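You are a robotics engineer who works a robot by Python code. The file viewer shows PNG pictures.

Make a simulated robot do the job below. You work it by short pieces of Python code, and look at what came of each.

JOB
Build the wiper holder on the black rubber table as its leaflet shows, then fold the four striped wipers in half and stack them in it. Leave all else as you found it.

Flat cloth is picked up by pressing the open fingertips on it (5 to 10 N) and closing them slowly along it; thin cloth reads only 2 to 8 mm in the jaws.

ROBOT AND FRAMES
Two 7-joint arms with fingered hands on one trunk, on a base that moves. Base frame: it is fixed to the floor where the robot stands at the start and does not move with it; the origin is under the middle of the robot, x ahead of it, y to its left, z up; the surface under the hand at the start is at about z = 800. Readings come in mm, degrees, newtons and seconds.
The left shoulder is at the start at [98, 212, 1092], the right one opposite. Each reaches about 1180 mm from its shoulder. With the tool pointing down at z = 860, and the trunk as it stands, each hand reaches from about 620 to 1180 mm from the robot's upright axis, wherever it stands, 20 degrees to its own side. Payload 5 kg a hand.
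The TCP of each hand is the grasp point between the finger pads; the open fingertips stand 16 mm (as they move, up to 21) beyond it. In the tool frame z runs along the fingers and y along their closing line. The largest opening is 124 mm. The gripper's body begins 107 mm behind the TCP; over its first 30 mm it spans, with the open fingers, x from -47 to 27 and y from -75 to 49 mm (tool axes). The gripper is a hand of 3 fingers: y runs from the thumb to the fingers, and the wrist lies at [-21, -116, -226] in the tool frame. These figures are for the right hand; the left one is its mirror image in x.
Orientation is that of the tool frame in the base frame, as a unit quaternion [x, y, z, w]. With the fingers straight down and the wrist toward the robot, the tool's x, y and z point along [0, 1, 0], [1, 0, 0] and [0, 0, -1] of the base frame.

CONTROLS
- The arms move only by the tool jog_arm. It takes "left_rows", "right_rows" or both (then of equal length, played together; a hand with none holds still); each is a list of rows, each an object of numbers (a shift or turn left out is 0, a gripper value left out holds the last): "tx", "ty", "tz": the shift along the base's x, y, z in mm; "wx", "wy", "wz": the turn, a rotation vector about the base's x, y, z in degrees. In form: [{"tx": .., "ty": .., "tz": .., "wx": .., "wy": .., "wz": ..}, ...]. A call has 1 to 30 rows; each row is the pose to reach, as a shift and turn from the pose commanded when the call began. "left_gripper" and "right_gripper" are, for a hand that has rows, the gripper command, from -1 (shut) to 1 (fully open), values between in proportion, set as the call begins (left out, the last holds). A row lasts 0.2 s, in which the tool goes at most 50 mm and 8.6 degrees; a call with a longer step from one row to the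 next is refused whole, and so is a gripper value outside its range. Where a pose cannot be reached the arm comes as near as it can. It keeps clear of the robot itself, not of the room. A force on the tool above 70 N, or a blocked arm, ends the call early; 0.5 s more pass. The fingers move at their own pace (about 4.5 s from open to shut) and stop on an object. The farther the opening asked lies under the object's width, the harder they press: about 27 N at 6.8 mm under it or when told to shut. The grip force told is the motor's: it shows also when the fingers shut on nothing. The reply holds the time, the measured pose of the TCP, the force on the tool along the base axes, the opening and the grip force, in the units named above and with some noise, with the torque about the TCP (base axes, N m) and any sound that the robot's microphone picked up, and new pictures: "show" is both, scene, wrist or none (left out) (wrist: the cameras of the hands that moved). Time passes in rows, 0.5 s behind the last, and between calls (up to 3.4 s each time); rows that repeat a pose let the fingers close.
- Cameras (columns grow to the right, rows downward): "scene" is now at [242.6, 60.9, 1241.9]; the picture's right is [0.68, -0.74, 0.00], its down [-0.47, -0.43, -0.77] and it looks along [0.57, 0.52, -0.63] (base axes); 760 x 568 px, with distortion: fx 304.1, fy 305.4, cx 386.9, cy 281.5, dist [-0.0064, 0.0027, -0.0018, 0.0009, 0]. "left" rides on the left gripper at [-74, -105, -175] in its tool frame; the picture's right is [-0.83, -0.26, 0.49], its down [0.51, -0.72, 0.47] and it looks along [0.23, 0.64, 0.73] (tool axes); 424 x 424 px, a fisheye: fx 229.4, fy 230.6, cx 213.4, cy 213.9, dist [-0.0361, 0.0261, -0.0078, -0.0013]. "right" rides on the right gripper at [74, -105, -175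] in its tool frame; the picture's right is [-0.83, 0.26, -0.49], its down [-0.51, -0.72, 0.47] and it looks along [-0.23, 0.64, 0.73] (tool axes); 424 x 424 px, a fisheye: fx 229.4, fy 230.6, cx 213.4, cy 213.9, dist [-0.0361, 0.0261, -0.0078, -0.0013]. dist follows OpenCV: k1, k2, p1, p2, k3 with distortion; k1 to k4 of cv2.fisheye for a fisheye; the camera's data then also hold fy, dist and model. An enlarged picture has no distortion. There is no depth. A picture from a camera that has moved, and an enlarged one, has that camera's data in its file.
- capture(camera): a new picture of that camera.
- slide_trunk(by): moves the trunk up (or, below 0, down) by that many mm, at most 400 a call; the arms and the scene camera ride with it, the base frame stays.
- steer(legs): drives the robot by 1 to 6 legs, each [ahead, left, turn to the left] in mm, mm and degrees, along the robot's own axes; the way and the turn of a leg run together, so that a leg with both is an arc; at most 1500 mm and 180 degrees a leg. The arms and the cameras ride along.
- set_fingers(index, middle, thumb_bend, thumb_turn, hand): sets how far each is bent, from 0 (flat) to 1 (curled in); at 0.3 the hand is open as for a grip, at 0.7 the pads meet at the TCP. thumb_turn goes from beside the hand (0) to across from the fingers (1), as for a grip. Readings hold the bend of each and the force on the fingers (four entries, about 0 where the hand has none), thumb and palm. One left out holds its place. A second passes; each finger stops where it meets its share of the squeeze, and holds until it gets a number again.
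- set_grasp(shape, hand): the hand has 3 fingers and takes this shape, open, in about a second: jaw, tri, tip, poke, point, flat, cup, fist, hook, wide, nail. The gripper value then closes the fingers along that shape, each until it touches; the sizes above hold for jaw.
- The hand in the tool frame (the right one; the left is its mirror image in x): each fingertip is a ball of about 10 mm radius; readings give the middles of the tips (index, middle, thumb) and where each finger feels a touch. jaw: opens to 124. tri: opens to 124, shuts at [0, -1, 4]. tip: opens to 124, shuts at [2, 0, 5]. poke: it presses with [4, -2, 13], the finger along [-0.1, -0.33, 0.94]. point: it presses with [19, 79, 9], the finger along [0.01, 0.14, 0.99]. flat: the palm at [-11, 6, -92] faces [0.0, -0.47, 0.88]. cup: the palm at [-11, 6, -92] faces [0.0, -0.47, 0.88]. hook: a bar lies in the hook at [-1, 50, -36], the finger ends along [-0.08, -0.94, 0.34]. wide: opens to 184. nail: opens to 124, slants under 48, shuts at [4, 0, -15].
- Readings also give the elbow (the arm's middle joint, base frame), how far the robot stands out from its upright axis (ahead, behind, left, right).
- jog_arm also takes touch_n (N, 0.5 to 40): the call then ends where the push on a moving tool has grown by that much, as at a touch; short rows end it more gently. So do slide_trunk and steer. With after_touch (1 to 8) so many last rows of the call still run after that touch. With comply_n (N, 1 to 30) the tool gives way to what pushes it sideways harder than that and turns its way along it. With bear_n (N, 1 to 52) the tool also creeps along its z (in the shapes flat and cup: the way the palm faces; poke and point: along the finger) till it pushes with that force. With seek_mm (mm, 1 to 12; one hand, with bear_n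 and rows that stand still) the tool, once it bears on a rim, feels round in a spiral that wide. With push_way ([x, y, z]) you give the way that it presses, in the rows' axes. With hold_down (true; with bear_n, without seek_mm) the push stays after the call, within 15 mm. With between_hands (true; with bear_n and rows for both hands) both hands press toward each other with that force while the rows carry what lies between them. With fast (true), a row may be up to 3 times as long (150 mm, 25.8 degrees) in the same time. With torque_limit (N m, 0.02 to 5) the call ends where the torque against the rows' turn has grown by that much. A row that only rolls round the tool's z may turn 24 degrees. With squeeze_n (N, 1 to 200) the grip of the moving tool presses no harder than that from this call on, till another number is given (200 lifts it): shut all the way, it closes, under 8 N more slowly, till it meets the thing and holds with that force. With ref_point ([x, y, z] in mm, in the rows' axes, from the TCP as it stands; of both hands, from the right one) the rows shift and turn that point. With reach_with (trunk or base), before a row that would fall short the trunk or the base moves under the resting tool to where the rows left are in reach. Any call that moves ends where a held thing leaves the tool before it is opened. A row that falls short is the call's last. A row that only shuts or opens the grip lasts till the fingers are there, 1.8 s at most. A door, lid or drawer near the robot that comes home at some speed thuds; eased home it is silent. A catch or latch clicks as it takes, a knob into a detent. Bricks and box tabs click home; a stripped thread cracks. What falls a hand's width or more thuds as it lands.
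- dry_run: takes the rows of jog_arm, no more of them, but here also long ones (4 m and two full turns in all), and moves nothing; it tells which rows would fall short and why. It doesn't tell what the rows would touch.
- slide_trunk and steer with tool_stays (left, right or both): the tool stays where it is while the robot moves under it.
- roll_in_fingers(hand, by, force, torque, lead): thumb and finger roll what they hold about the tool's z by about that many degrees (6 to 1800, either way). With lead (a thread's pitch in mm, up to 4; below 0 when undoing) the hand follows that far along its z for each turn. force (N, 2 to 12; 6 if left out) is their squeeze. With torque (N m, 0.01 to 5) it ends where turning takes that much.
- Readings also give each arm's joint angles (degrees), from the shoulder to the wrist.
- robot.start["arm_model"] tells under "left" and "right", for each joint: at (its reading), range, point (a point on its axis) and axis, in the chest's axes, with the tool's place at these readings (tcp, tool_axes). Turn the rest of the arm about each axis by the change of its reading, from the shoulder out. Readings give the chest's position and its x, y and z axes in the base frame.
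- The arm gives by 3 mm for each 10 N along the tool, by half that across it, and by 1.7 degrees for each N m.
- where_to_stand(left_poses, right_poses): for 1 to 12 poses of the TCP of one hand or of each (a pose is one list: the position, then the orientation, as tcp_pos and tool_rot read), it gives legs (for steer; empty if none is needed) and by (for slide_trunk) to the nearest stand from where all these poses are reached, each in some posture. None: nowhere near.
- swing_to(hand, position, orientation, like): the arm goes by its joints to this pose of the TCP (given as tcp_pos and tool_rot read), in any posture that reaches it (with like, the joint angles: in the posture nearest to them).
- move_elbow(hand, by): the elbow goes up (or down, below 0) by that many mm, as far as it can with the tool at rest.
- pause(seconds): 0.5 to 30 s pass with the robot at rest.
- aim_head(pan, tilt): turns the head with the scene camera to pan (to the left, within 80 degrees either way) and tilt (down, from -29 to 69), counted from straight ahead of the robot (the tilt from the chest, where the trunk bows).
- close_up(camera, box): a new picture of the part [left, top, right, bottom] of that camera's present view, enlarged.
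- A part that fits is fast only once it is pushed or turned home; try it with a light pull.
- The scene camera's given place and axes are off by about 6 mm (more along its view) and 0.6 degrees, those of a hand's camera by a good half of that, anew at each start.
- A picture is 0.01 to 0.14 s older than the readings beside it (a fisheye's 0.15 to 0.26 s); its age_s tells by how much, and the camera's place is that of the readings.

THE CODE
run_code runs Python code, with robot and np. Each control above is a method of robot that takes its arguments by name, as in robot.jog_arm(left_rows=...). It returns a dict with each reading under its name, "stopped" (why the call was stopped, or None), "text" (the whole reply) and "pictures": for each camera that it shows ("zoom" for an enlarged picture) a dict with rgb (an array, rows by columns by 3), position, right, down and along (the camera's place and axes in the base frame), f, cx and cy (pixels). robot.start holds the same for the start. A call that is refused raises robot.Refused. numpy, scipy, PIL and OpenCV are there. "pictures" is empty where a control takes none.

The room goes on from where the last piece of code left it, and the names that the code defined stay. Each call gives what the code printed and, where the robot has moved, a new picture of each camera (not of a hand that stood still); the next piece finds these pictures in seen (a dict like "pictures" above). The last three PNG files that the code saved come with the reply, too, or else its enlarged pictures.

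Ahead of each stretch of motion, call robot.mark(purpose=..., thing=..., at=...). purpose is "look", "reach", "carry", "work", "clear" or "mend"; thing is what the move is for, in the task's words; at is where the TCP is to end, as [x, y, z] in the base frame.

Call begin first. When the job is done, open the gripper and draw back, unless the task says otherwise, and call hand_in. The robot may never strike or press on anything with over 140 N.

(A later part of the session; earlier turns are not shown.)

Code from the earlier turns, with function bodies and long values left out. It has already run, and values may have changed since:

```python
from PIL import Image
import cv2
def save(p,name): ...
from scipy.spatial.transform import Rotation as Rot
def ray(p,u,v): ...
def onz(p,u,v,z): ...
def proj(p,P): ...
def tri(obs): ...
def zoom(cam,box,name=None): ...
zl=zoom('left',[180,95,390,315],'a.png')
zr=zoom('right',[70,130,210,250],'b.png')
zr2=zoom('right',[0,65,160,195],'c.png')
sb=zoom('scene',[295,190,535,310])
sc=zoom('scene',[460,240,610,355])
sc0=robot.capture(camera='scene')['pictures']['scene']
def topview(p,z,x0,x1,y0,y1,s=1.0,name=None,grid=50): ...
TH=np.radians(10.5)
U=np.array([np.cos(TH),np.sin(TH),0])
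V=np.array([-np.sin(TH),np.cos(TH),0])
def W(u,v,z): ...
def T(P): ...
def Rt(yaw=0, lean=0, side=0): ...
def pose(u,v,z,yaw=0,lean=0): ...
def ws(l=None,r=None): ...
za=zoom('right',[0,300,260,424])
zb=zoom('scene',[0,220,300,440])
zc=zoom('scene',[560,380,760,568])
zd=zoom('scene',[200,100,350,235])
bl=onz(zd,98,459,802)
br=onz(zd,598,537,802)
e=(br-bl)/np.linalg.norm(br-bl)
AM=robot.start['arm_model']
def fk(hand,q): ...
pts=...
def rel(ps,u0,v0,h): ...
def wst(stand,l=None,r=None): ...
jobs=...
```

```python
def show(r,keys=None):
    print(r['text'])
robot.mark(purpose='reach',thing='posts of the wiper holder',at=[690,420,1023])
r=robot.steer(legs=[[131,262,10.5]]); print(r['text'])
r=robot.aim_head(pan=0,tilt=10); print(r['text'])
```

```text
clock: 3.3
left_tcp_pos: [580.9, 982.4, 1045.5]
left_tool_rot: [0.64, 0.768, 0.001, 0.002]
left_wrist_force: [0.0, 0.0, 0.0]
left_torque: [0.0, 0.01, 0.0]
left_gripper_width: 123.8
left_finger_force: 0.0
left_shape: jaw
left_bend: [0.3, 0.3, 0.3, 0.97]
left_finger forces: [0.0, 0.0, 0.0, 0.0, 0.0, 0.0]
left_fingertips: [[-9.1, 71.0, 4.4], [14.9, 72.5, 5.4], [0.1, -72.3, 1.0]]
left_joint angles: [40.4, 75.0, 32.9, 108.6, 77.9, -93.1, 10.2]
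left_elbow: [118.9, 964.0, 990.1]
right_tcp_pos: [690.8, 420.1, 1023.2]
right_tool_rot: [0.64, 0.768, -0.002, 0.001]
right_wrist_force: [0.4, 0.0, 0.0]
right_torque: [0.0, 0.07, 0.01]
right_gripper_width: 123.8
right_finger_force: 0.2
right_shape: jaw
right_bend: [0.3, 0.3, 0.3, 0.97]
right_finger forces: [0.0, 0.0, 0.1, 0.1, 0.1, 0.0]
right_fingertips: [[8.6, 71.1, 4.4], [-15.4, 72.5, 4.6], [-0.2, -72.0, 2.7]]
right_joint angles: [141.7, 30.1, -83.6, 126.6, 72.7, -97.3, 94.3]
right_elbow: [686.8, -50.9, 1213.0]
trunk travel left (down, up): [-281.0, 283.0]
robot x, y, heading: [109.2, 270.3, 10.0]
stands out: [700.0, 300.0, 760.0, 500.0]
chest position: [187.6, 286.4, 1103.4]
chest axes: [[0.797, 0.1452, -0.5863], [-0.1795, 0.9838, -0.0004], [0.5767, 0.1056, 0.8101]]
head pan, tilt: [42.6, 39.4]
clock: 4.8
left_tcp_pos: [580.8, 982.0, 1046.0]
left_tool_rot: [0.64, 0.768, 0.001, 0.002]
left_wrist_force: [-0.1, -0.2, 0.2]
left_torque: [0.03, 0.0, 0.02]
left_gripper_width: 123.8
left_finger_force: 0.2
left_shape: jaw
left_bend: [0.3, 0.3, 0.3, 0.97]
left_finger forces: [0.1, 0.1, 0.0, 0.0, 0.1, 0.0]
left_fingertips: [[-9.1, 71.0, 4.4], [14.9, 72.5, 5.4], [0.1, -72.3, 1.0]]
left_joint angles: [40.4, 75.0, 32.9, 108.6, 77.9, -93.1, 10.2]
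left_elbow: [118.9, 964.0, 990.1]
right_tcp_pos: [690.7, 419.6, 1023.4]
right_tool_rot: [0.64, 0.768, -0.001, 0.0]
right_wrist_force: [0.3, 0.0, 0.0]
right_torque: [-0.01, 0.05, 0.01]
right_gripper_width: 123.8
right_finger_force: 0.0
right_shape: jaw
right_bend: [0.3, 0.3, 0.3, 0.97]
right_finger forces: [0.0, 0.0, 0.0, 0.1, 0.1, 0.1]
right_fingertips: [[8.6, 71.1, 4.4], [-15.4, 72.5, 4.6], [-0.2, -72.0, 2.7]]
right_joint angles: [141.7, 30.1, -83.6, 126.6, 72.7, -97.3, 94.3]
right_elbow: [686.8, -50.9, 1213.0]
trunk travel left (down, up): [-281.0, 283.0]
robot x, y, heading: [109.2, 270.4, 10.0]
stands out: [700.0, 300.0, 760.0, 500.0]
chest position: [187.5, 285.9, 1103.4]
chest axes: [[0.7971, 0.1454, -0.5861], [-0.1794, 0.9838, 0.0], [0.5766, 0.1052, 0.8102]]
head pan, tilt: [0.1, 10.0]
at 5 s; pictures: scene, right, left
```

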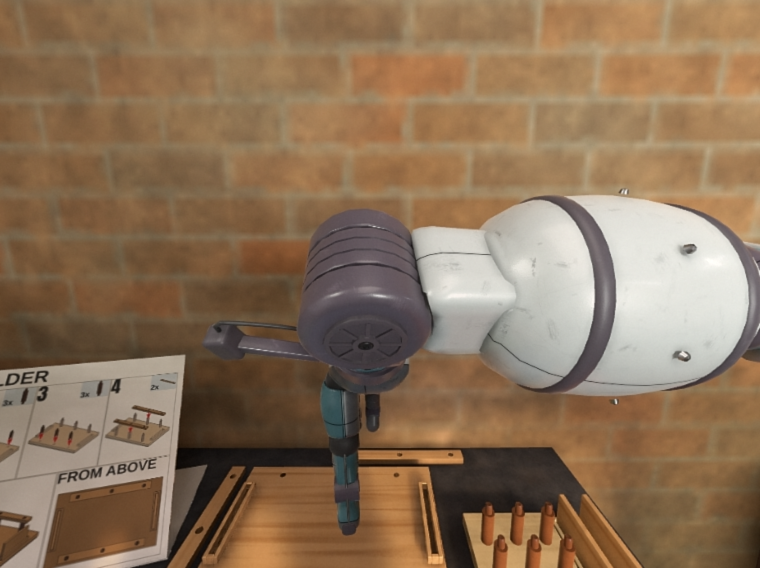

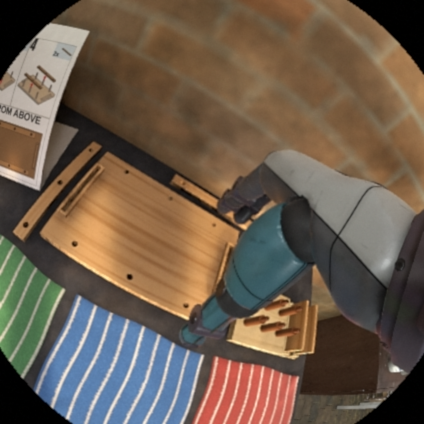

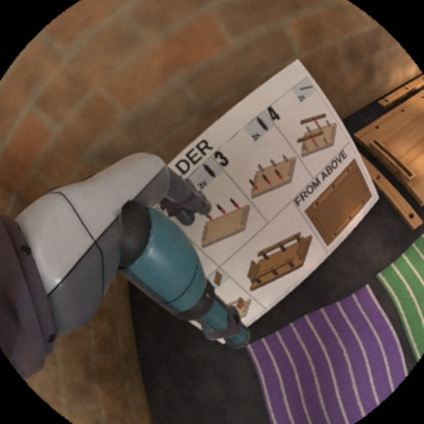

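```python
robot.mark(purpose='look',thing='parts of the wiper holder',at=[690,420,1023])
r=robot.aim_head(pan=0,tilt=42); S1=r['pictures']['scene']; print({k:v for k,v in S1.items() if k!='rgb'}, T(S1['position']))
zoom('left',[180,55,390,290],'a.png')
print(proj(S1,[W(800,40,850),W(864,338,818),W(1026,220,812),W(857,555,812)]))
```

```text
{'position': array([ 367.2,  318.8, 1237.9]), 'right': array([ 0.2, -1. ,  0. ]), 'down': array([-0.7, -0.1, -0.7]), 'along': array([ 0.7,  0.1, -0.7]), 'f': 304.1, 'cx': 386.9, 'cy': 281.5, 'fy': 305.4, 'dist': array([-0.,  0., -0.,  0.,  0.]), 'model': 'radial', 'age_s': 0.033} [ 419.1  246.5 1237.9]
[[502.4 300.5]
 [341.2 289.1]
 [397.6 244.7]
 [233.3 293.6]]
at 6 s; pictures: scene, a.png
```

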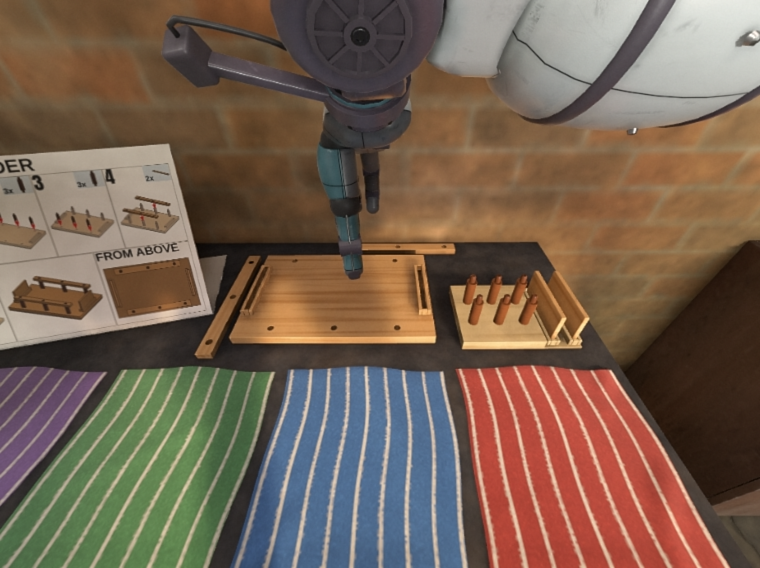

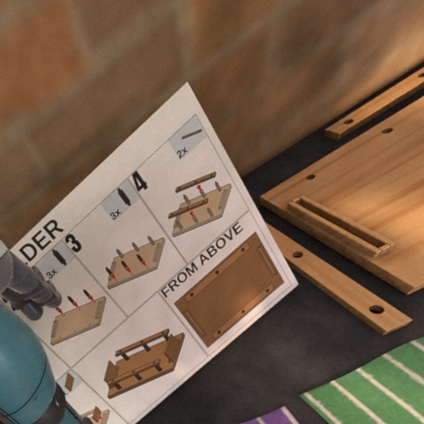

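```python
def cap(cam): return robot.capture(camera=cam)['pictures'][cam]
def look(cam,P,half=None,name=None):
    p=cap(cam); u,v=proj(p,P)[0]
    if cam=='scene':
        hw=half or 63; hh=hw*568/760
    else:
        hw=hh=half or 36
    H,Wd=p['rgb'].shape[:2]
    u=min(max(u,hw),Wd-hw);v=min(max(v,hh),H-hh)
    return zoom(cam,[u-hw,v-hh,u+hw,v+hh],name)
def up(p,name,k=2,marks=None):
    im=cv2.resize(p['rgb'],None,fx=k,fy=k,interpolation=cv2.INTER_CUBIC)
    if marks is not None:
        for u,v in proj(p,marks):
            cv2.drawMarker(im,(int(round((u+.5)*k-.5)),int(round((v+.5)*k-.5))),(0,255,0),cv2.MARKER_CROSS,9,1)
    Image.fromarray(im).save(name)
s_rack=look('scene',W(800,25,840),72,'a.png')
s_bR=look('scene',W(880,230,818),72,'b.png')
s_bL=look('scene',W(860,480,818),80,'c.png')
```

```text
at 6 s; pictures: a.png, b.png, c.png
```

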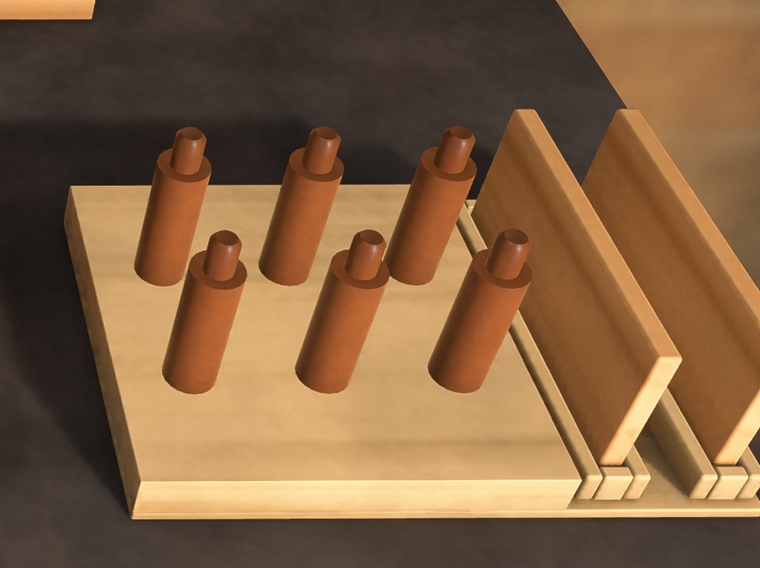

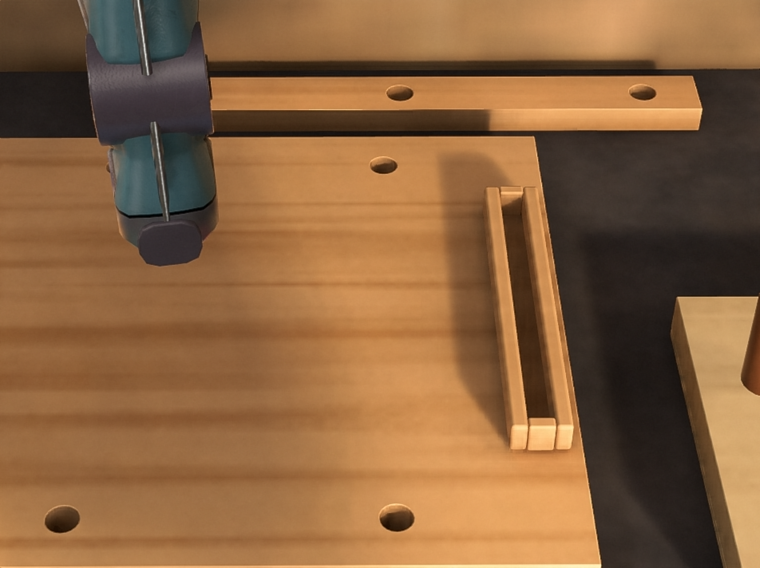

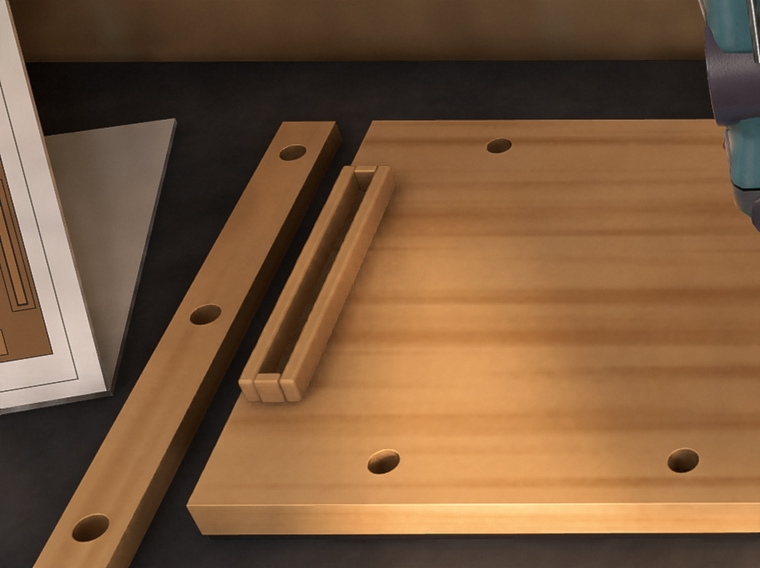

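```python
r_bL=look('right',W(860,450,818),62); up(r_bL,'a.png')
r_rack=look('right',W(800,25,840),48); up(r_rack,'b.png')
r_bR=look('right',W(850,280,818),70); up(r_bR,'c.png')
```

```text
at 6 s; pictures: a.png, b.png, c.png
```

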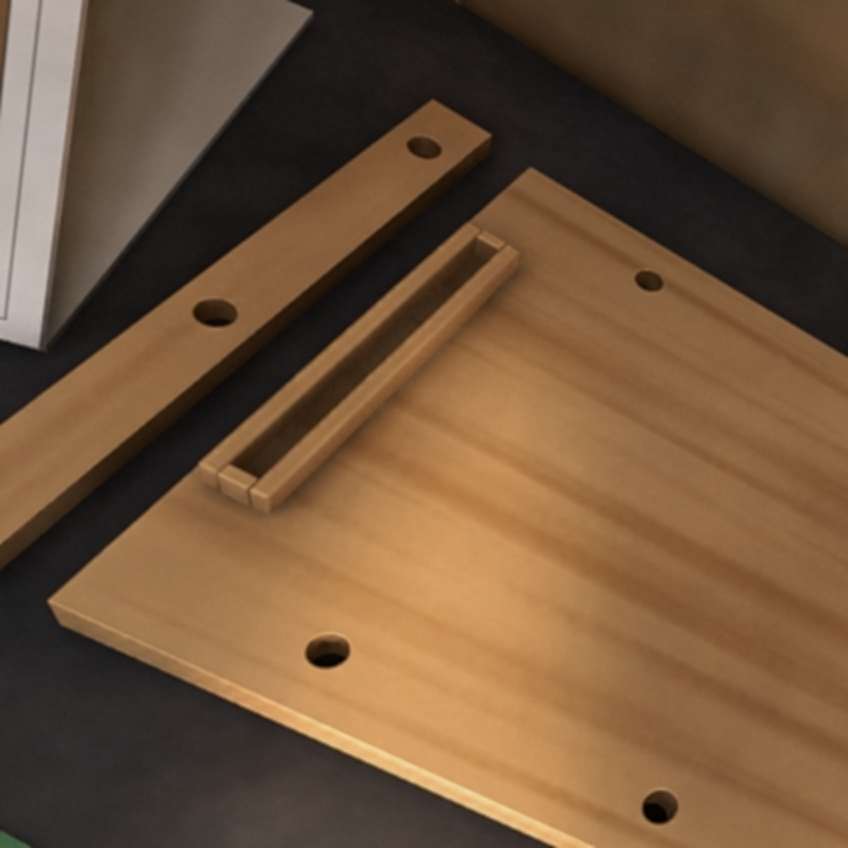

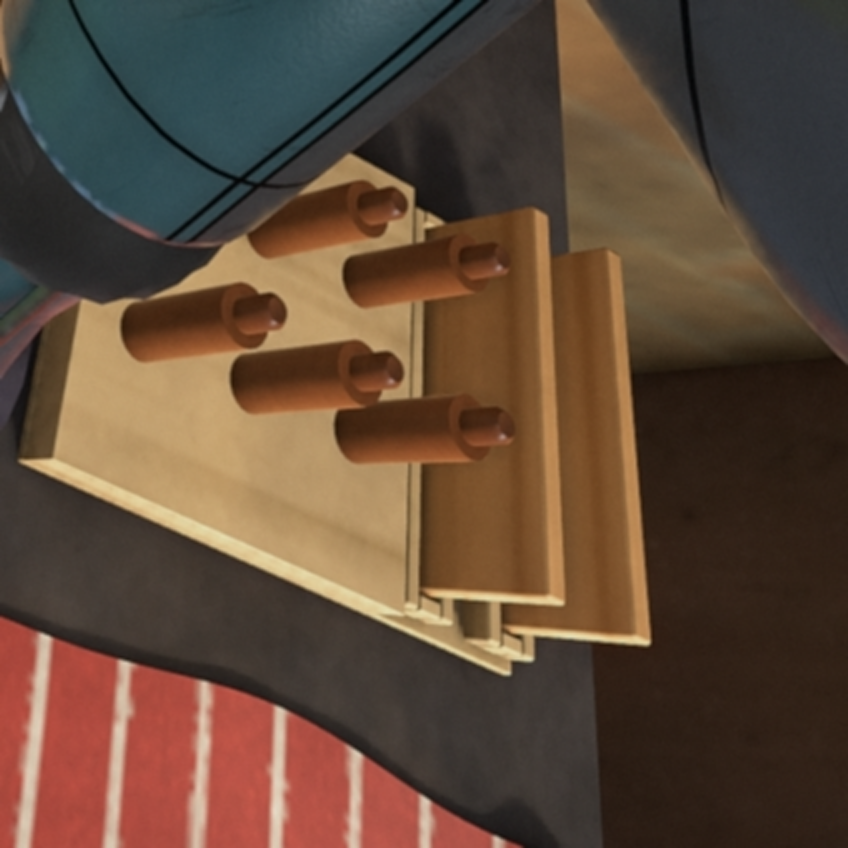

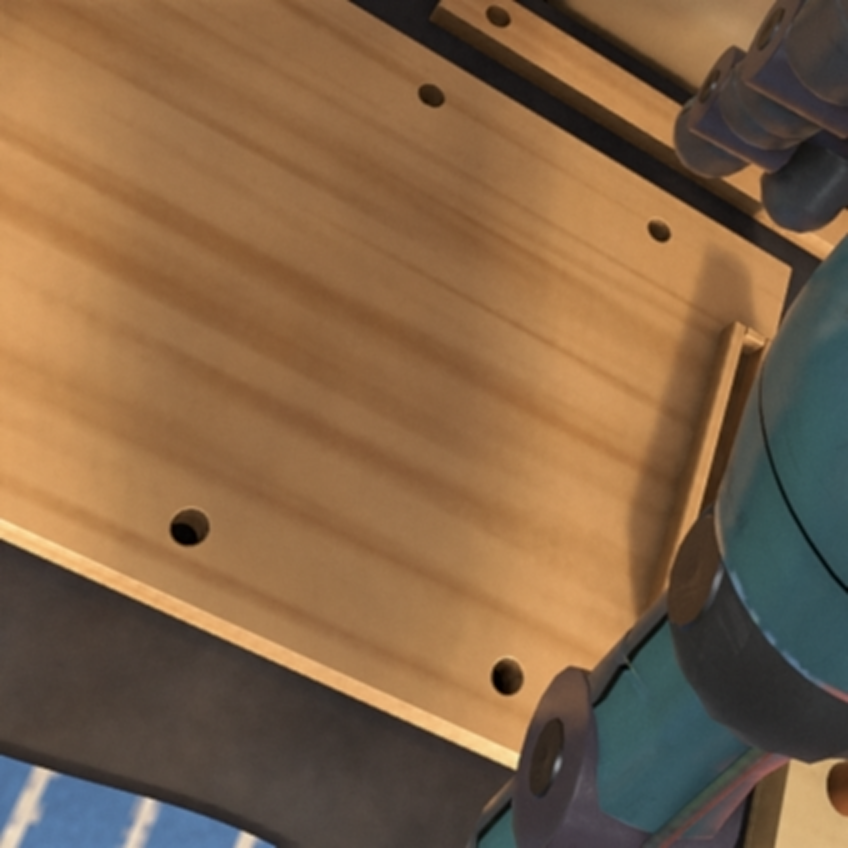

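```python
from scipy.optimize import least_squares
OBS=[] # (name, pic, u, v, cam, view, stand)
def add(name,p,u,v,cam,view,stand,k=1):
    OBS.append((name,p,(u+.5)/k-.5,(v+.5)/k-.5,cam,view,stand))
nm={'hole front R':'hFR','hole front M':'hFM','hole front L':'hFL','hole back R':'hBR','hole back M':'hBM','hole back L':'hBL','corner FR top':'cFR','corner FL top':'cFL','corner BR top':'cBR','railB hole R':'rBR','railB hole M':'rBM','railB hole L':'rBL','railL hole near':'rLN','railL hole mid':'rLM','railL hole far':'rLF','post FL top':'pFL','post FM top':'pFM','post FR top':'pFR','post BL top':'pBL','post BM top':'pBM','post BR top':'pBR','panel1 top near':'n1N','panel1 top far':'n1F','panel2 top near':'n2N','panel2 top far':'n2F'}
for k,o in pts.items():
    if k not in nm: continue
    for p,u,v in o:
        cam='scene' if (p is sb or p is sc) else ('left' if p is zl else 'right')
        add(nm[k],p,u,v,cam,cam+'0',0)
for n,u,v in [('pFL',226,238),('pFM',371,237),('pFR',515,237),('pBL',191,133),('pBM',325,132),('pBR',460,132),('n1N',671,358),('n1F',524,110),('n2F',627,109)]: add(n,s_rack,u,v,'scene','scene1',1)
for n,u,v in [('hFR',396.5,517.5),('hFM',62,519),('hBR',383.5,165),('rBM',399.5,92.5),('rBR',642,92),('cBR',535,137)]: add(n,s_bR,u,v,'scene','scene1',1)
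for n,u,v in [('hFL',383.5,461.5),('hFM',683,460.5),('hBL',499,146),('rLF',292.5,152.5),('rLM',205.5,314),('rLN',90.5,527.5),('cFL',187,505),('cBL',372,121)]: add(n,s_bL,u,v,'scene','scene1',1)
for n,u,v in [('hFL',327.5,651),('hFM',660,806),('hBL',649,281),('rLF',423.5,147.5),('rLM',214.5,313),('cFL',48,601),('cBL',531,167)]: add(n,r_bL,u,v,'right','right1',1,2)
for n,u,v in [('hFM',189.5,527),('hFR',507,676.5),('hBM',431.5,95.5),('hBR',659,231),('rBL',498,16.5),('cBR',792,268)]: add(n,r_bR,u,v,'right','right1',1,2)
for n,u,v in [('pFL',277,311),('pFM',394,370),('pFR',507,426),('pBM',398,204),('pBR',502,260),('n1N',556,600),('n1F',539,210),('n2N',645,641),('n2F',614,251)]: add(n,r_rack,u,v,'right','right1',1,2)
def bundle(OBS,ref=None,verbose=True):
    names=sorted({o[0] for o in OBS}); views=sorted({o[5] for o in OBS}); cams=['scene','left','right']
    rays=[ray(o[1],o[2],o[3]) for o in OBS]
    axs=[np.array([o[1]['right'],o[1]['down'],o[1]['along']]).T for o in OBS]
    X0={}
    for n in names:
        ob=[(o[1],o[2],o[3]) for o in OBS if o[0]==n]
        X0[n]=tri(ob)[0] if len(ob)>1 else onz(*ob[0],818)
    ni={n:i for i,n in enumerate(names)};vi={n:i for i,n in enumerate(views)}
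    N=len(names)*3;NV=len(views)*6
    def unpack(x): return x[:N].reshape(-1,3),x[N:N+18].reshape(3,6),x[N+18:N+18+NV].reshape(-1,6),x[N+18+NV:]
    def res(x):
        X,C,Vw,B=unpack(x); out=[]
        for o,(p,d),A in zip(OBS,rays,axs):
            c=C[cams.index(o[4])]; w=Vw[vi[o[5]]]
            pp=p+A@c[:3]+w[:3]; dd=d+np.cross(np.radians(A@c[3:]+w[3:]),d)
            if o[6]==0:
                rz=np.radians([0,0,B[2]]); pp=pp+np.cross(rz,pp)+[B[0],B[1],0]; dd=dd+np.cross(rz,dd)
            e=X[ni[o[0]]]-pp; sg=0.8 if o[6]==0 else 0.3
            if o[0][0] in 'pnc': sg*=1.6
            out.append(np.cross(e,dd/np.linalg.norm(dd))/sg)
        out.append((C/np.array([[3.5,3.5,6,.35,.35,.35],[2,2,3,.2,.2,.2],[2,2,3,.2,.2,.2]])).ravel())
        for v in views:
            s=[.7,.7,.7,.1,.1,.1] if v.startswith('scene') else [2,2,2,.25,.25,.25]
            if v==ref: s=[.01]*6
            out.append(Vw[vi[v]]/s)
        out.append(B/[5,5,.5])
        for g in (('h','c'),('r',),('p',),('n',)):
            zs=np.array([X[ni[n],2] for n in names if n[0] in g])
            if len(zs): out.append((zs-zs.mean())/0.1)
        return np.concatenate(out)
    x0=np.concatenate([np.array([X0[n] for n in names]).ravel(),np.zeros(18+NV+3)])
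    s=least_squares(res,x0,loss='soft_l1')
    X,C,Vw,B=unpack(s.x)
    if verbose:
        for n in names: print(n,T(X[ni[n]]))
        print('cam',np.round(C,2).tolist());print({v:np.round(Vw[vi[v]],2).tolist() for v in views},B,'rms',np.sqrt(np.mean(s.fun[:len(OBS)*3]**2)))
    return {n:X[ni[n]] for n in names},dict(zip(cams,C)),{v:Vw[vi[v]] for v in views}
PT,CAL,VW=bundle(OBS)
```

```text
Traceback (most recent call last):
  File "code14", line 7, in <module>
    for k,o in pts.items():
               ^^^^^^^^^
AttributeError: 'numpy.ndarray' object has no attribute 'items'. Did you mean: 'item'?
at 6 s; pictures: none, as the robot has not moved
```

```python
P0={
'hFR':[(sb,423.5,352.5),(zl,281,187),(zr2,245,380.5)],
'hFM':[(sb,292,306),(zl,211,241),(zr2,160,347.5)],
'hFL':[(sb,177,266),(zl,145,292),(zr2,52,305)],
'hBR':[(sb,523,237),(zl,181.5,130.5),(zr2,301.5,328.5)],
'hBM':[(sb,405,203.5),(zl,131,172.5),(zr2,243,299)],
'hBL':[(sb,300,174),(zl,82,213),(zr2,174,264)],
'cFR':[(sb,497,398),(zl,339,161),(zr2,282,404)],
'cFL':[(sb,99,254),(zl,119,331)],
'cBR':[(sb,605,248),(zl,204,101),(zr2,335,339)],
'rBR':[(sb,684,251),(zl,210,76)],
'rBM':[(sb,559,217),(zl,162,116.5),(zr2,318,321)],
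'rBL':[(sb,445,186),(zl,116,156),(zr2,268,293.5)],
'rLN':[(sb,64,254),(zl,98,352)],
'rLM':[(sb,147,200),(zl,65,292),(zr2,26,245.5)],
'rLF':[(sb,217,155),(zr2,107,231)],
'pFL':[(sc,188,121),(zr,143,141),(zl,371,72)],
'pFM':[(sc,303,158),(zr,212,171),(zl,406,44)],
'pFR':[(sc,426,196),(zr,275,198)],
'pBL':[(sc,223,62),(zr,172,94),(zl,327,62)],
'pBM':[(sc,333,95),(zr,235,124),(zl,358,36)],
'pBR':[(sc,451,130),(zr,293,151),(zl,391,11)],
'n1N':[(sc,515,322),(zr,307,269)],
'n1F':[(sc,557,153),(zr,341,159)],
'n2N':[(sc,631,361),(zr,353,288)],
'n2F':[(sc,659,183),(zr,379,179)]}
OBS=[]
for k,o in P0.items():
    for p,u,v in o:
        cam='scene' if (p is sb or p is sc) else ('left' if p is zl else 'right')
        add(k,p,u,v,cam,cam+'0',0)
for n,u,v in [('pFL',226,238),('pFM',371,237),('pFR',515,237),('pBL',191,133),('pBM',325,132),('pBR',460,132),('n1N',671,358),('n1F',524,110),('n2F',627,109)]: add(n,s_rack,u,v,'scene','scene1',1)
for n,u,v in [('hFR',396.5,517.5),('hFM',62,519),('hBR',383.5,165),('rBM',399.5,92.5),('rBR',642,92),('cBR',535,137)]: add(n,s_bR,u,v,'scene','scene1',1)
for n,u,v in [('hFL',383.5,461.5),('hFM',683,460.5),('hBL',499,146),('rLF',292.5,152.5),('rLM',205.5,314),('rLN',90.5,527.5),('cFL',187,505),('cBL',372,121)]: add(n,s_bL,u,v,'scene','scene1',1)
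for n,u,v in [('hFL',327.5,651),('hFM',660,806),('hBL',649,281),('rLF',423.5,147.5),('rLM',214.5,313),('cFL',48,601),('cBL',531,167)]: add(n,r_bL,u,v,'right','right1',1,2)
for n,u,v in [('hFM',189.5,527),('hFR',507,676.5),('hBM',431.5,95.5),('hBR',659,231),('rBL',498,16.5),('cBR',792,268)]: add(n,r_bR,u,v,'right','right1',1,2)
for n,u,v in [('pFL',277,311),('pFM',394,370),('pFR',507,426),('pBM',398,204),('pBR',502,260),('n1N',556,600),('n1F',539,210),('n2N',645,641),('n2F',614,251)]: add(n,r_rack,u,v,'right','right1',1,2)
def bundle(OBS,ref=None,verbose=True):
    names=sorted({o[0] for o in OBS}); views=sorted({o[5] for o in OBS}); cams=['scene','left','right']
    rays=[ray(o[1],o[2],o[3]) for o in OBS]
    axs=[np.array([o[1]['right'],o[1]['down'],o[1]['along']]).T for o in OBS]
    X0={}
    for n in names:
        ob=[(o[1],o[2],o[3]) for o in OBS if o[0]==n]
        X0[n]=tri(ob)[0] if len(ob)>1 else onz(*ob[0],818)
    ni={n:i for i,n in enumerate(names)};vi={n:i for i,n in enumerate(views)}
    N=len(names)*3;NV=len(views)*6
    def unpack(x): return x[:N].reshape(-1,3),x[N:N+18].reshape(3,6),x[N+18:N+18+NV].reshape(-1,6),x[N+18+NV:]
    PP=np.array([r[0] for r in rays]);DD=np.array([r[1] for r in rays]);AA=np.array(axs)
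    ci=[cams.index(o[4]) for o in OBS];wi=[vi[o[5]] for o in OBS];xi=[ni[o[0]] for o in OBS]
    s0=np.array([o[6]==0 for o in OBS])[:,None]
    sg=np.array([(0.8 if o[6]==0 else 0.3)*(1.6 if o[0][0] in 'pnc' else 1) for o in OBS])[:,None]
    def res(x):
        X,C,Vw,B=unpack(x); out=[]
        c=C[ci];w=Vw[wi]
        pp=PP+np.einsum('nij,nj->ni',AA,c[:,:3])+w[:,:3]
        dd=DD+np.cross(np.radians(np.einsum('nij,nj->ni',AA,c[:,3:])+w[:,3:]),DD)
        rz=np.radians([0,0,B[2]])
        pp=pp+s0*(np.cross(rz,pp)+[B[0],B[1],0]); dd=dd+s0*np.cross(rz,dd)
        out.append((np.cross(X[xi]-pp,dd)/sg).ravel())
        out.append((C/np.array([[3.5,3.5,6,.35,.35,.35],[2,2,3,.2,.2,.2],[2,2,3,.2,.2,.2]])).ravel())
        for v in views:
            s=[.7,.7,.7,.1,.1,.1] if v.startswith('scene') else [2,2,2,.25,.25,.25]
            if v==ref: s=[.01]*6
            out.append(Vw[vi[v]]/s)
        out.append(B/[5,5,.5])
        for g in (('h','c'),('r',),('p',),('n',)):
            zs=np.array([X[ni[n],2] for n in names if n[0] in g])
            if len(zs): out.append((zs-zs.mean())/0.1)
        return np.concatenate(out)
    x0=np.concatenate([np.array([X0[n] for n in names]).ravel(),np.zeros(18+NV+3)])
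    s=least_squares(res,x0)
    s=least_squares(res,s.x,loss='soft_l1')
    X,C,Vw,B=unpack(s.x)
    if verbose:
        for n in names: print(n,T(X[ni[n]]))
        print('cam',np.round(C,2).tolist());print({v:np.round(Vw[vi[v]],2).tolist() for v in views},B,'rms',np.sqrt(np.mean(s.fun[:len(OBS)*3]**2)))
    return {n:X[ni[n]] for n in names},dict(zip(cams,C)),{v:Vw[vi[v]] for v in views}
PT,CAL,VW=bundle(OBS)
```

```text
cBL [972.7 516.2 823.8]
cBR [974.3 167.6 823.8]
cFL [743.9 514.9 823.8]
cFR [746.6 167.1 823.8]
hBL [952.9 451.6 823.8]
hBM [953.4 342.  823.8]
hBR [954.  232.4 823.8]
hFL [763.9 450.9 823.8]
hFM [764.4 341.3 823.8]
hFR [764.9 231.7 823.8]
n1F [864.9 -31.4 867.6]
n1N [746.7 -32.2 867.6]
n2F [865.2 -68.6 867.6]
n2N [746.9 -69.5 867.6]
pBL [830.1  97.9 885.8]
pBM [829.8  53.3 885.8]
pBR [829.8   8.3 885.8]
pFL [780.   97.7 885.8]
pFM [780.2  52.8 885.8]
pFR [780.4   7.9 885.8]
rBL [1019.5  333.4  814.5]
rBM [1020.2  223.7  814.5]
rBR [1020.6  114.3  814.5]
rLF [960.2 552.8 814.5]
rLM [850.7 552.4 814.5]
rLN [741.2 552.  814.5]
cam [[-2.04, 2.26, 7.4, 0.46, -0.13, 0.0], [-0.41, -0.69, -0.0, -0.08, 0.11, 0.09], [0.43, 0.68, -1.32, 0.22, -0.07, 0.03]]
{'left0': [0.6, 0.0, 0.53, 0.0, 0.34, -0.12], 'right0': [-0.32, 0.24, 0.82, 0.06, -0.02, 0.11], 'right1': [-0.24, -0.92, -0.48, 0.16, -0.12, 0.03], 'scene0': [0.02, -0.02, 0.05, -0.0, 0.01, 0.01], 'scene1': [-0.02, 0.1, -0.15, 0.0, -0.03, -0.01]} [2.8 0.2 0. ] rms 0.4198544941098042
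at 6 s; pictures: none, as the robot has not moved
```

```python
def corr(p,cam,view=None):
    q=dict(p); A=np.array([p['right'],p['down'],p['along']]).T; c=CAL[cam]; w=VW[view] if view else np.zeros(6)
    q['position']=np.array(p['position'])+A@c[:3]+w[:3]
    A2=Rot.from_rotvec(np.radians(A@c[3:]+w[3:])).as_matrix()@A
    q['right'],q['down'],q['along']=A2.T
    return q
def onvert(p,u,v,P):
    o,d=ray(p,u,v); t=((P[:2]-o[:2])@d[:2])/(d[:2]@d[:2]); return o+t*d
cR=corr(s_rack,'scene');cbR=corr(s_bR,'scene');cbL=corr(s_bL,'scene')
print('post shoulder',T(onvert(cR,217.5,269,PT['pFL'])),'base',T(onvert(cR,189,374,PT['pFL'])))
zs=onvert(cR,217.5,269,PT['pFL'])[2]
print('dia',np.linalg.norm(onz(cR,189,269,zs)-onz(cR,246.5,269,zs)),'pin',np.linalg.norm(onz(cR,206,258,zs+6)-onz(cR,238,258,zs+6)))
print('hole dia',np.linalg.norm(onz(cbR,379,517,823.8)-onz(cbR,414,517,823.8)),np.linalg.norm(onz(cbL,72,528,814.5)-onz(cbL,109.5,527,814.5)))
print('railB corners',T(onz(cbR,694,76,814.5)),T(onz(cbR,702,109,814.5)),'bottom',T(onvert(cbR,699,130,onz(cbR,702,109,814.5))))
print('board bottom',T(onvert(cbL,201,534,PT['cFL'])))
print('table back',T(onz(cbR,720,70,802)),T(onz(cbR,40,72,802)),T(onz(cbL,400,61,802)))
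print('railL',T(onz(cbL,282,122,814.5)),T(onz(cbL,335,122,814.5)))
b=onz(cbR,511,449,823.8);t=onvert(cbR,511,426,b);print('slot R',T(b),T(t),[T(onz(cbR,u,v,t[2])) for u,v in [(528,418),(555,418),(502,193),(522,193),(573,426),(486,187),(537,187)]])
print('slot L',[T(onz(cbL,u,v,t[2])) for u,v in [(255,373),(281,373),(356,173),(375,173),(239,380),(298,380)]])
print('panel',[T(onz(cR,u,v,867.6)) for u,v in [(660,358),(682,358),(514,110),(534,110)]],T(onvert(cR,612,466,PT['n1N'])))
print('leaflet corner',T(onz(cbL,108,393,803)))
```

```text
post shoulder [779.9  97.5 872. ] base [779.8  97.2 822.2]
dia 18.119021761945906 pin 9.987316908861775
hole dia 11.478135195185024 13.27116557758147
railB corners [1032.5   88.9  814.5] [1006.7   89.6  814.5] bottom [1006.6   89.3  803. ]
board bottom [743.4 515.5 807.5]
table back [1055.8   71.   802. ] [1054.7  392.4  802. ] [1054.1  531.4  802. ]
railL [983.7 565.9 814.5] [983.6 540.1 814.5]
slot R [794.8 191.7 823.8] [794.9 192.5 835.1] [array([798.6, 186.4, 835.1]), array([798.6, 177.3, 835.1]), array([921. , 186.2, 835.1]), array([921. , 178.3, 835.1]), array([794.9, 171.6, 835.1]), array([924.9, 192.3, 835.1]), array([924.8, 172. , 835.1])]
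slot L [array([797.3, 506.3, 835.1]), array([797.3, 496.4, 835.1]), array([918.3, 504.6, 835.1]), array([918.3, 496.2, 835.1]), array([793.7, 511. , 835.1]), array([793.7, 488.8, 835.1])]
panel [array([746.4, -29.2, 867.6]), array([746.4, -35.8, 867.6]), array([863.9, -27.9, 867.6]), array([863.9, -35. , 867.6])] [746.  -33.1 816.1]
leaflet corner [816.7 582.6 803. ]
at 6 s; pictures: none, as the robot has not moved
```

```python
from scipy.spatial.transform import Slerp
from scipy.ndimage import gaussian_filter1d
ST={}
def upd(r):
    for k,v in r.items():
        if k not in('pictures','text'): ST[k]=v
    return r
upd(r)
def cur(h): return np.array(ST[h+'_tcp_pos'],float),Rot.from_quat(ST[h+'_tool_rot'])
def g(w): return float(np.clip(w/124*2-1,-1,1))
def brief(r,hands=('right',)):
    print('t',r['clock'],'stopped:',r['stopped'])
    for h in hands:
        p=T(r[h+'_tcp_pos']); e=(Rot.from_quat(r[h+'_tool_rot'])*Rt().inv()).as_rotvec(degrees=True)
        print(' ',h,'uvz',p,'rot',T(e),'F',T(r[h+'_wrist_force']),'Tq',r[h+'_torque'],'w',r[h+'_gripper_width'],'gf',r[h+'_finger_force'],'tips',r[h+'_fingertips'],'ff',r[h+'_finger forces'],'q',r[h+'_joint angles'])
    known=('clock','left_','right_','trunk travel','robot x','stands out','chest ','head pan')
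    for l in r['text'].split('\n'):
        if not l.startswith(known): print('  >',l)
def mkpath(h,wps,step=38,astep=7,round_=18,n=None,ease=True):
    # wps: list of (uvz, Rot or None); returns list of (pos,Rot) sampled per row
    p0,R0=cur(h); P=[p0];R=[R0]
    for w,rr in wps: P.append(W(*w)); R.append(rr if rr is not None else R[-1])
    P=np.array(P)
    L=[max(np.linalg.norm(P[i+1]-P[i]),np.degrees((R[i+1]*R[i].inv()).magnitude())*step/astep,1e-3) for i in range(len(P)-1)]
    s=np.r_[0,np.cumsum(L)]; M=max(int(s[-1]),2)+1
    ss=np.linspace(0,s[-1],M)
    pp=np.stack([np.interp(ss,s,P[:,i]) for i in range(3)],1)
    if round_ and len(P)>2:
        k=min(M-1,int(4*round_))
        ext=np.r_[2*pp[0]-pp[k:0:-1],pp,2*pp[-1]-pp[-2:-k-2:-1]]
        pp=gaussian_filter1d(ext,round_*(M-1)/s[-1],axis=0,mode='nearest')[k:k+M]; pp[0]=P[0];pp[-1]=P[-1]
    sl=Slerp(s,Rot.concatenate(R))
    if n is None: n=int(np.ceil(s[-1]/step))+(2 if ease else 0)
    w=np.ones(n)
    if ease and n>=4: w[0]=w[-1]=.35;w[1]=w[-2]=.75
    t=np.clip(np.cumsum(w)/w.sum()*s[-1],0,s[-1])
    return [(np.array([np.interp(x,ss,pp[:,i]) for i in range(3)]),sl(x)) for x in t]
def torows(h,path):
    p0,R0=cur(h); rows=[]
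    for p,R in path:
        d=p-p0; w=(R*R0.inv()).as_rotvec(degrees=True)
        rows.append(dict(tx=float(d[0]),ty=float(d[1]),tz=float(d[2]),wx=float(w[0]),wy=float(w[1]),wz=float(w[2])))
    return rows
def go(h,wps,width=None,dry=False,step=38,round_=18,n=None,hold=0,quiet=False,ease=True,**kw):
    rows=torows(h,mkpath(h,wps,step,round_=round_,n=n,ease=ease)); rows+= [rows[-1]]*hold
    if dry:
        x=robot.dry_run(**{h+'_rows':rows}); print(len(rows),x['text']); return x
    a={h+'_rows':rows}
    if width is not None: a[h+'_gripper']=g(width)
    r=upd(robot.jog_arm(**a,**kw))
    if not quiet: brief(r,(h,))
    return r
def rel_move(h,ds,width=None,quiet=False,**kw):
    rows=[]
    for d in ds:
        d=W(*d); rows.append(dict(tx=float(d[0]),ty=float(d[1]),tz=float(d[2])))
    a={h+'_rows':rows}
    if width is not None: a[h+'_gripper']=g(width)
    r=upd(robot.jog_arm(**a,**kw))
    if not quiet: brief(r,(h,))
    return r
def mark(purpose,thing,uvz): robot.mark(purpose=purpose,thing=thing,at=[float(x) for x in W(*uvz)])
R0=Rt()
pf=T(PT['pFL'])
tgt=(pf[0]-2,pf[1]+4,912)
go('right',[(tgt,R0)],dry=True)
mark('reach','post 1',(tgt[0],tgt[1],860))
r=go('right',[((tgt[0],tgt[1]+10,960),R0),(tgt,R0)],width=31,step=22)
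```

```text
8 every row is in reach
right fingertips at the last pose, as now bent (base frame): [[815.0, 263.0, 908.0], [820.0, 239.0, 907.0], [676.0, 228.0, 910.0]]
t 9.2 stopped: None
  right uvz [777.9 101.1 911.9] rot [-0.2  0.1 -0.1] F [-0.1 -0.2  0.2] Tq [0.02, 0.0, 0.01] w 29.7 gf 0.0 tips [[8.1, 24.0, 5.2], [-14.6, 25.5, 5.7], [0.6, -27.8, 4.8]] ff [0.0, 0.0, 0.1, 0.1, 0.1, 0.0] q [131.5, 56.6, -88.9, 135.6, 59.9, -85.0, 80.0]
  > right joints allow a turn about the tool's z of: [90.0, -240.0]
at 9 s; pictures: scene, right
```

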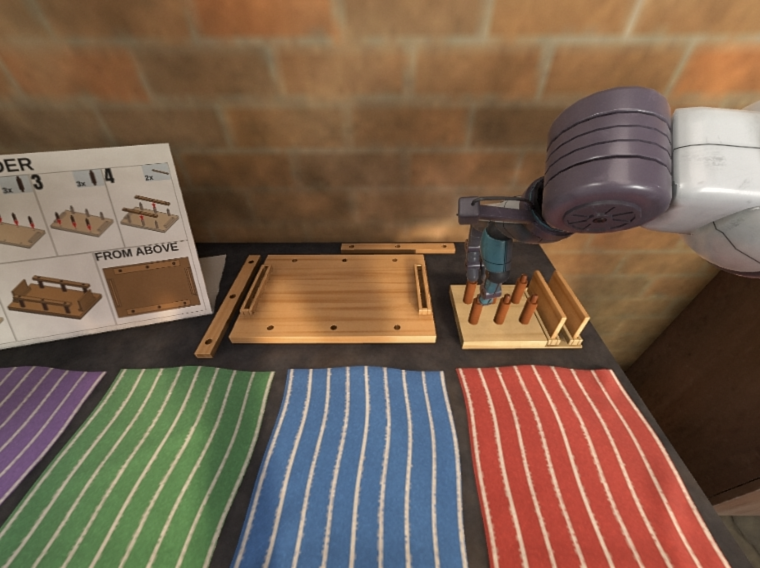

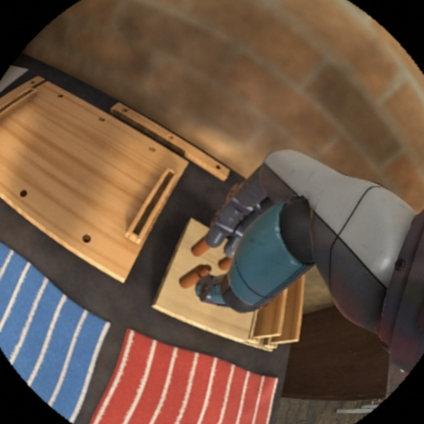

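```python
def tips(h):
    p,R=cur(h); return p+R.apply(np.array(ST[h+'_fingertips']))
def circ(c,r,n=24,ax=(U,V)):
    a=np.linspace(0,2*np.pi,n,endpoint=False); return np.array(c)+r*(np.outer(np.cos(a),ax[0])+np.outer(np.sin(a),ax[1]))
def draw(p,name,k=2,dots=None,balls=None,cross=None):
    im=cv2.resize(p['rgb'],None,fx=k,fy=k,interpolation=cv2.INTER_CUBIC)
    f=lambda u,v:(int(round((u+.5)*k-.5)),int(round((v+.5)*k-.5)))
    if dots is not None:
        for u,v in proj(p,dots): cv2.circle(im,f(u,v),1,(0,255,0),-1)
    if cross is not None:
        for u,v in proj(p,cross): cv2.drawMarker(im,f(u,v),(0,255,255),cv2.MARKER_CROSS,9,1)
    if balls is not None:
        for b in balls:
            d=b-p['position'];d/=np.linalg.norm(d);a=np.cross(d,[0,0,1]);a/=np.linalg.norm(a)
            for u,v in proj(p,circ(b,10,30,(a,np.cross(d,a)))): cv2.circle(im,f(u,v),1,(255,255,0),-1)
    if name: Image.fromarray(im).save(name)
    return im
def postpts(P): return np.r_[circ(P-[0,0,14],9),circ(P-[0,0,63.6],9),circ(P,3.5,10)]
a=look('right',PT['pFL']-[0,0,0],45); ca=corr(a,'right')
draw(ca,'a.png',2,np.r_[postpts(PT['pFL']),postpts(PT['pBL'])],tips('right'))
b=look('scene',PT['pFL']); cb=corr(b,'scene')
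draw(cb,'b.png',1.5,np.r_[postpts(PT['pFL']),postpts(PT['pBL'])],tips('right'))
r2b=look('right',W(860,250,824),85); up(r2b,'c.png')
```

```text
at 9 s; pictures: a.png, b.png, c.png
```

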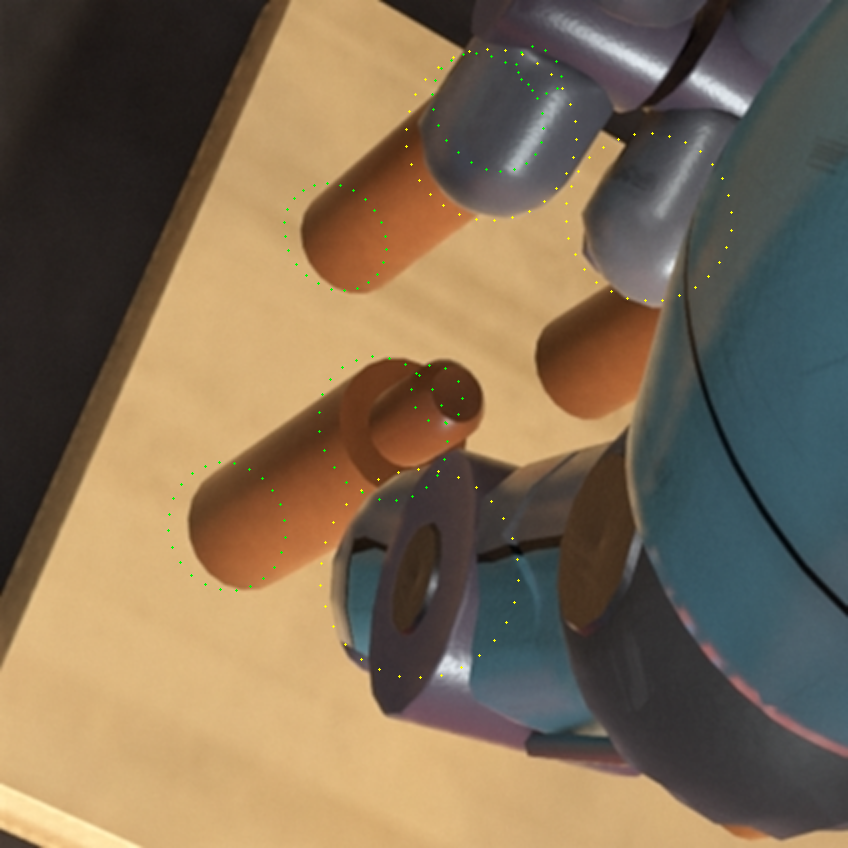

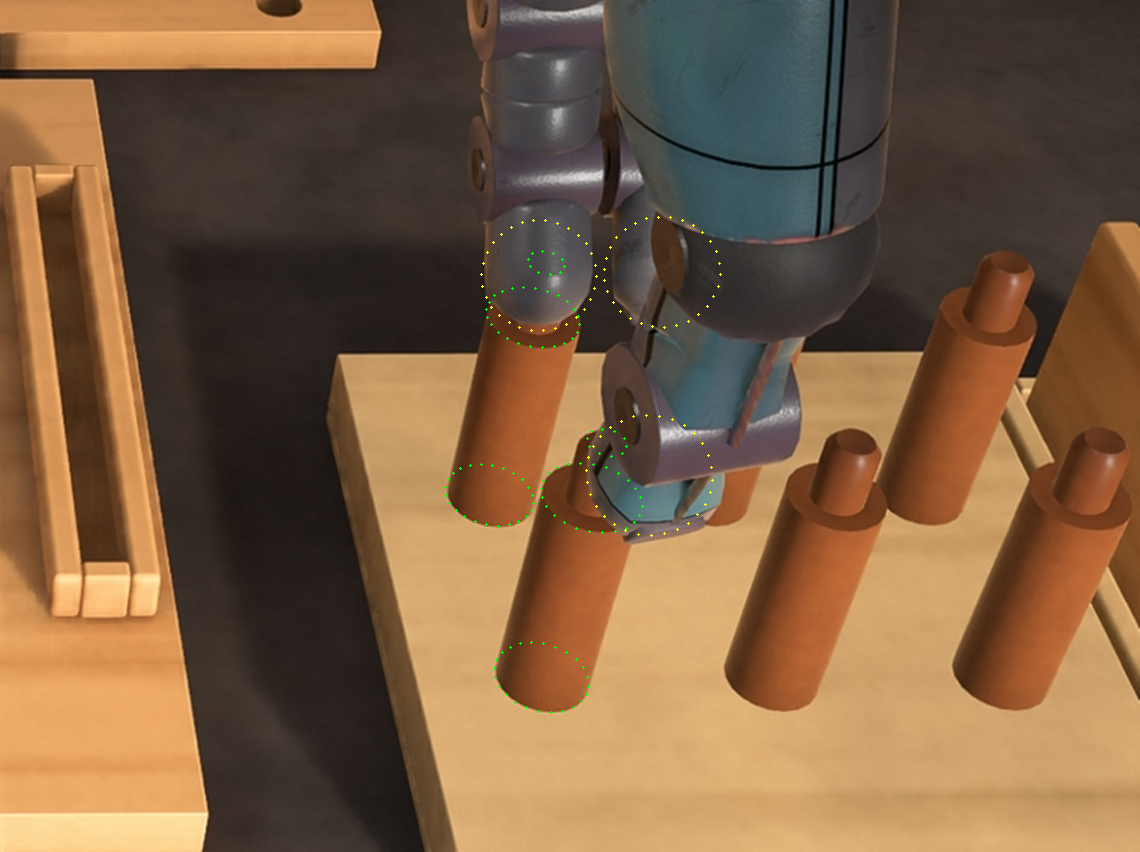

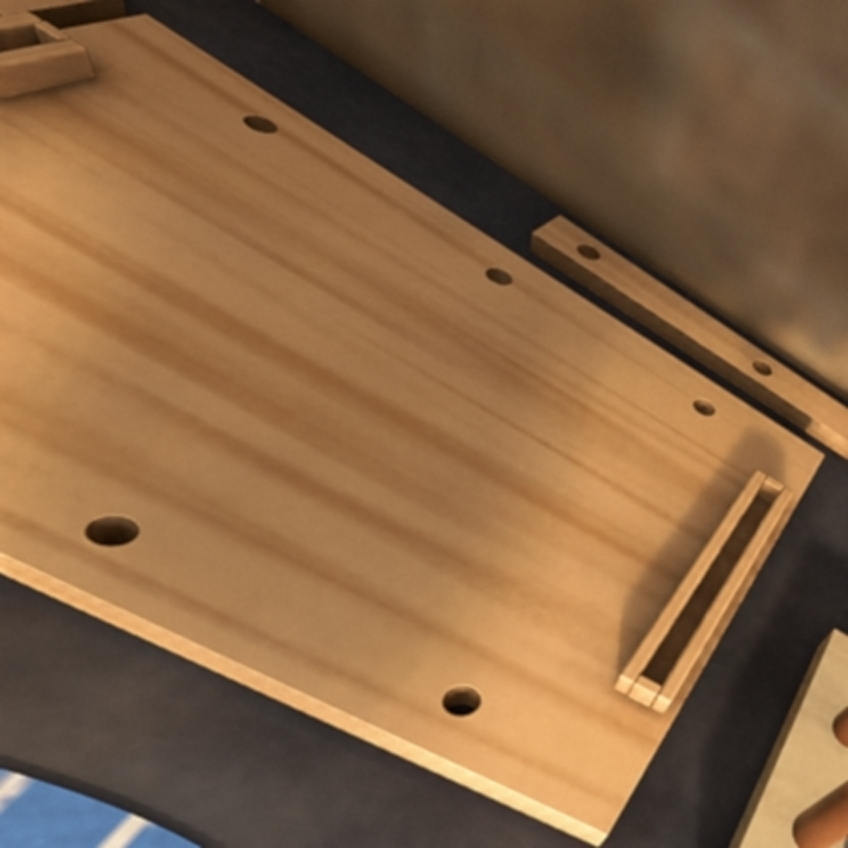

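```python
mark('reach','post 1',(779,101,861))
r=go('right',[((779,101,861),R0)],step=14,touch_n=4)
if not r['stopped']:
    r=rel_move('right',[(0,0,0)],width=0)
a=look('right',PT['pFL']-[0,0,25],45); draw(corr(a,'right'),'a.png',2,postpts(PT['pFL']),tips('right'))
b=look('scene',PT['pFL']-[0,0,25]); draw(corr(b,'scene'),'b.png',1.5,postpts(PT['pFL']),tips('right'));
```

```text
t 11.8 stopped: None
  right uvz [778.5 101.4 861.2] rot [ 0.3  0.1 -0.1] F [ 0.  -0.4  0.1] Tq [0.05, 0.04, 0.04] w 29.7 gf 0.2 tips [[8.1, 24.0, 5.2], [-14.6, 25.5, 5.7], [0.6, -27.8, 4.8]] ff [0.1, 0.1, 0.1, 0.0, 0.0, 0.0] q [126.6, 56.9, -92.0, 135.8, 52.9, -82.1, 81.9]
  > right joints allow a turn about the tool's z of: [90.0, -250.0]
t 13.8 stopped: None
  right uvz [778.7 101.  861.1] rot [ 0.3 -0.  -0.1] F [ 0.5 -1.1  0.2] Tq [0.01, 0.0, 0.03] w 6.3 gf 18.7 tips [[8.8, 11.3, 3.4], [-15.8, 14.7, 5.9], [1.8, -12.5, 3.1]] ff [14.1, 16.6, 0.1, 0.1, 15.4, 0.0] q [126.6, 56.9, -92.0, 135.8, 52.9, -82.1, 81.9]
  > right joints allow a turn about the tool's z of: [90.0, -250.0]
at 14 s; pictures: scene, right, a.png, b.png
```

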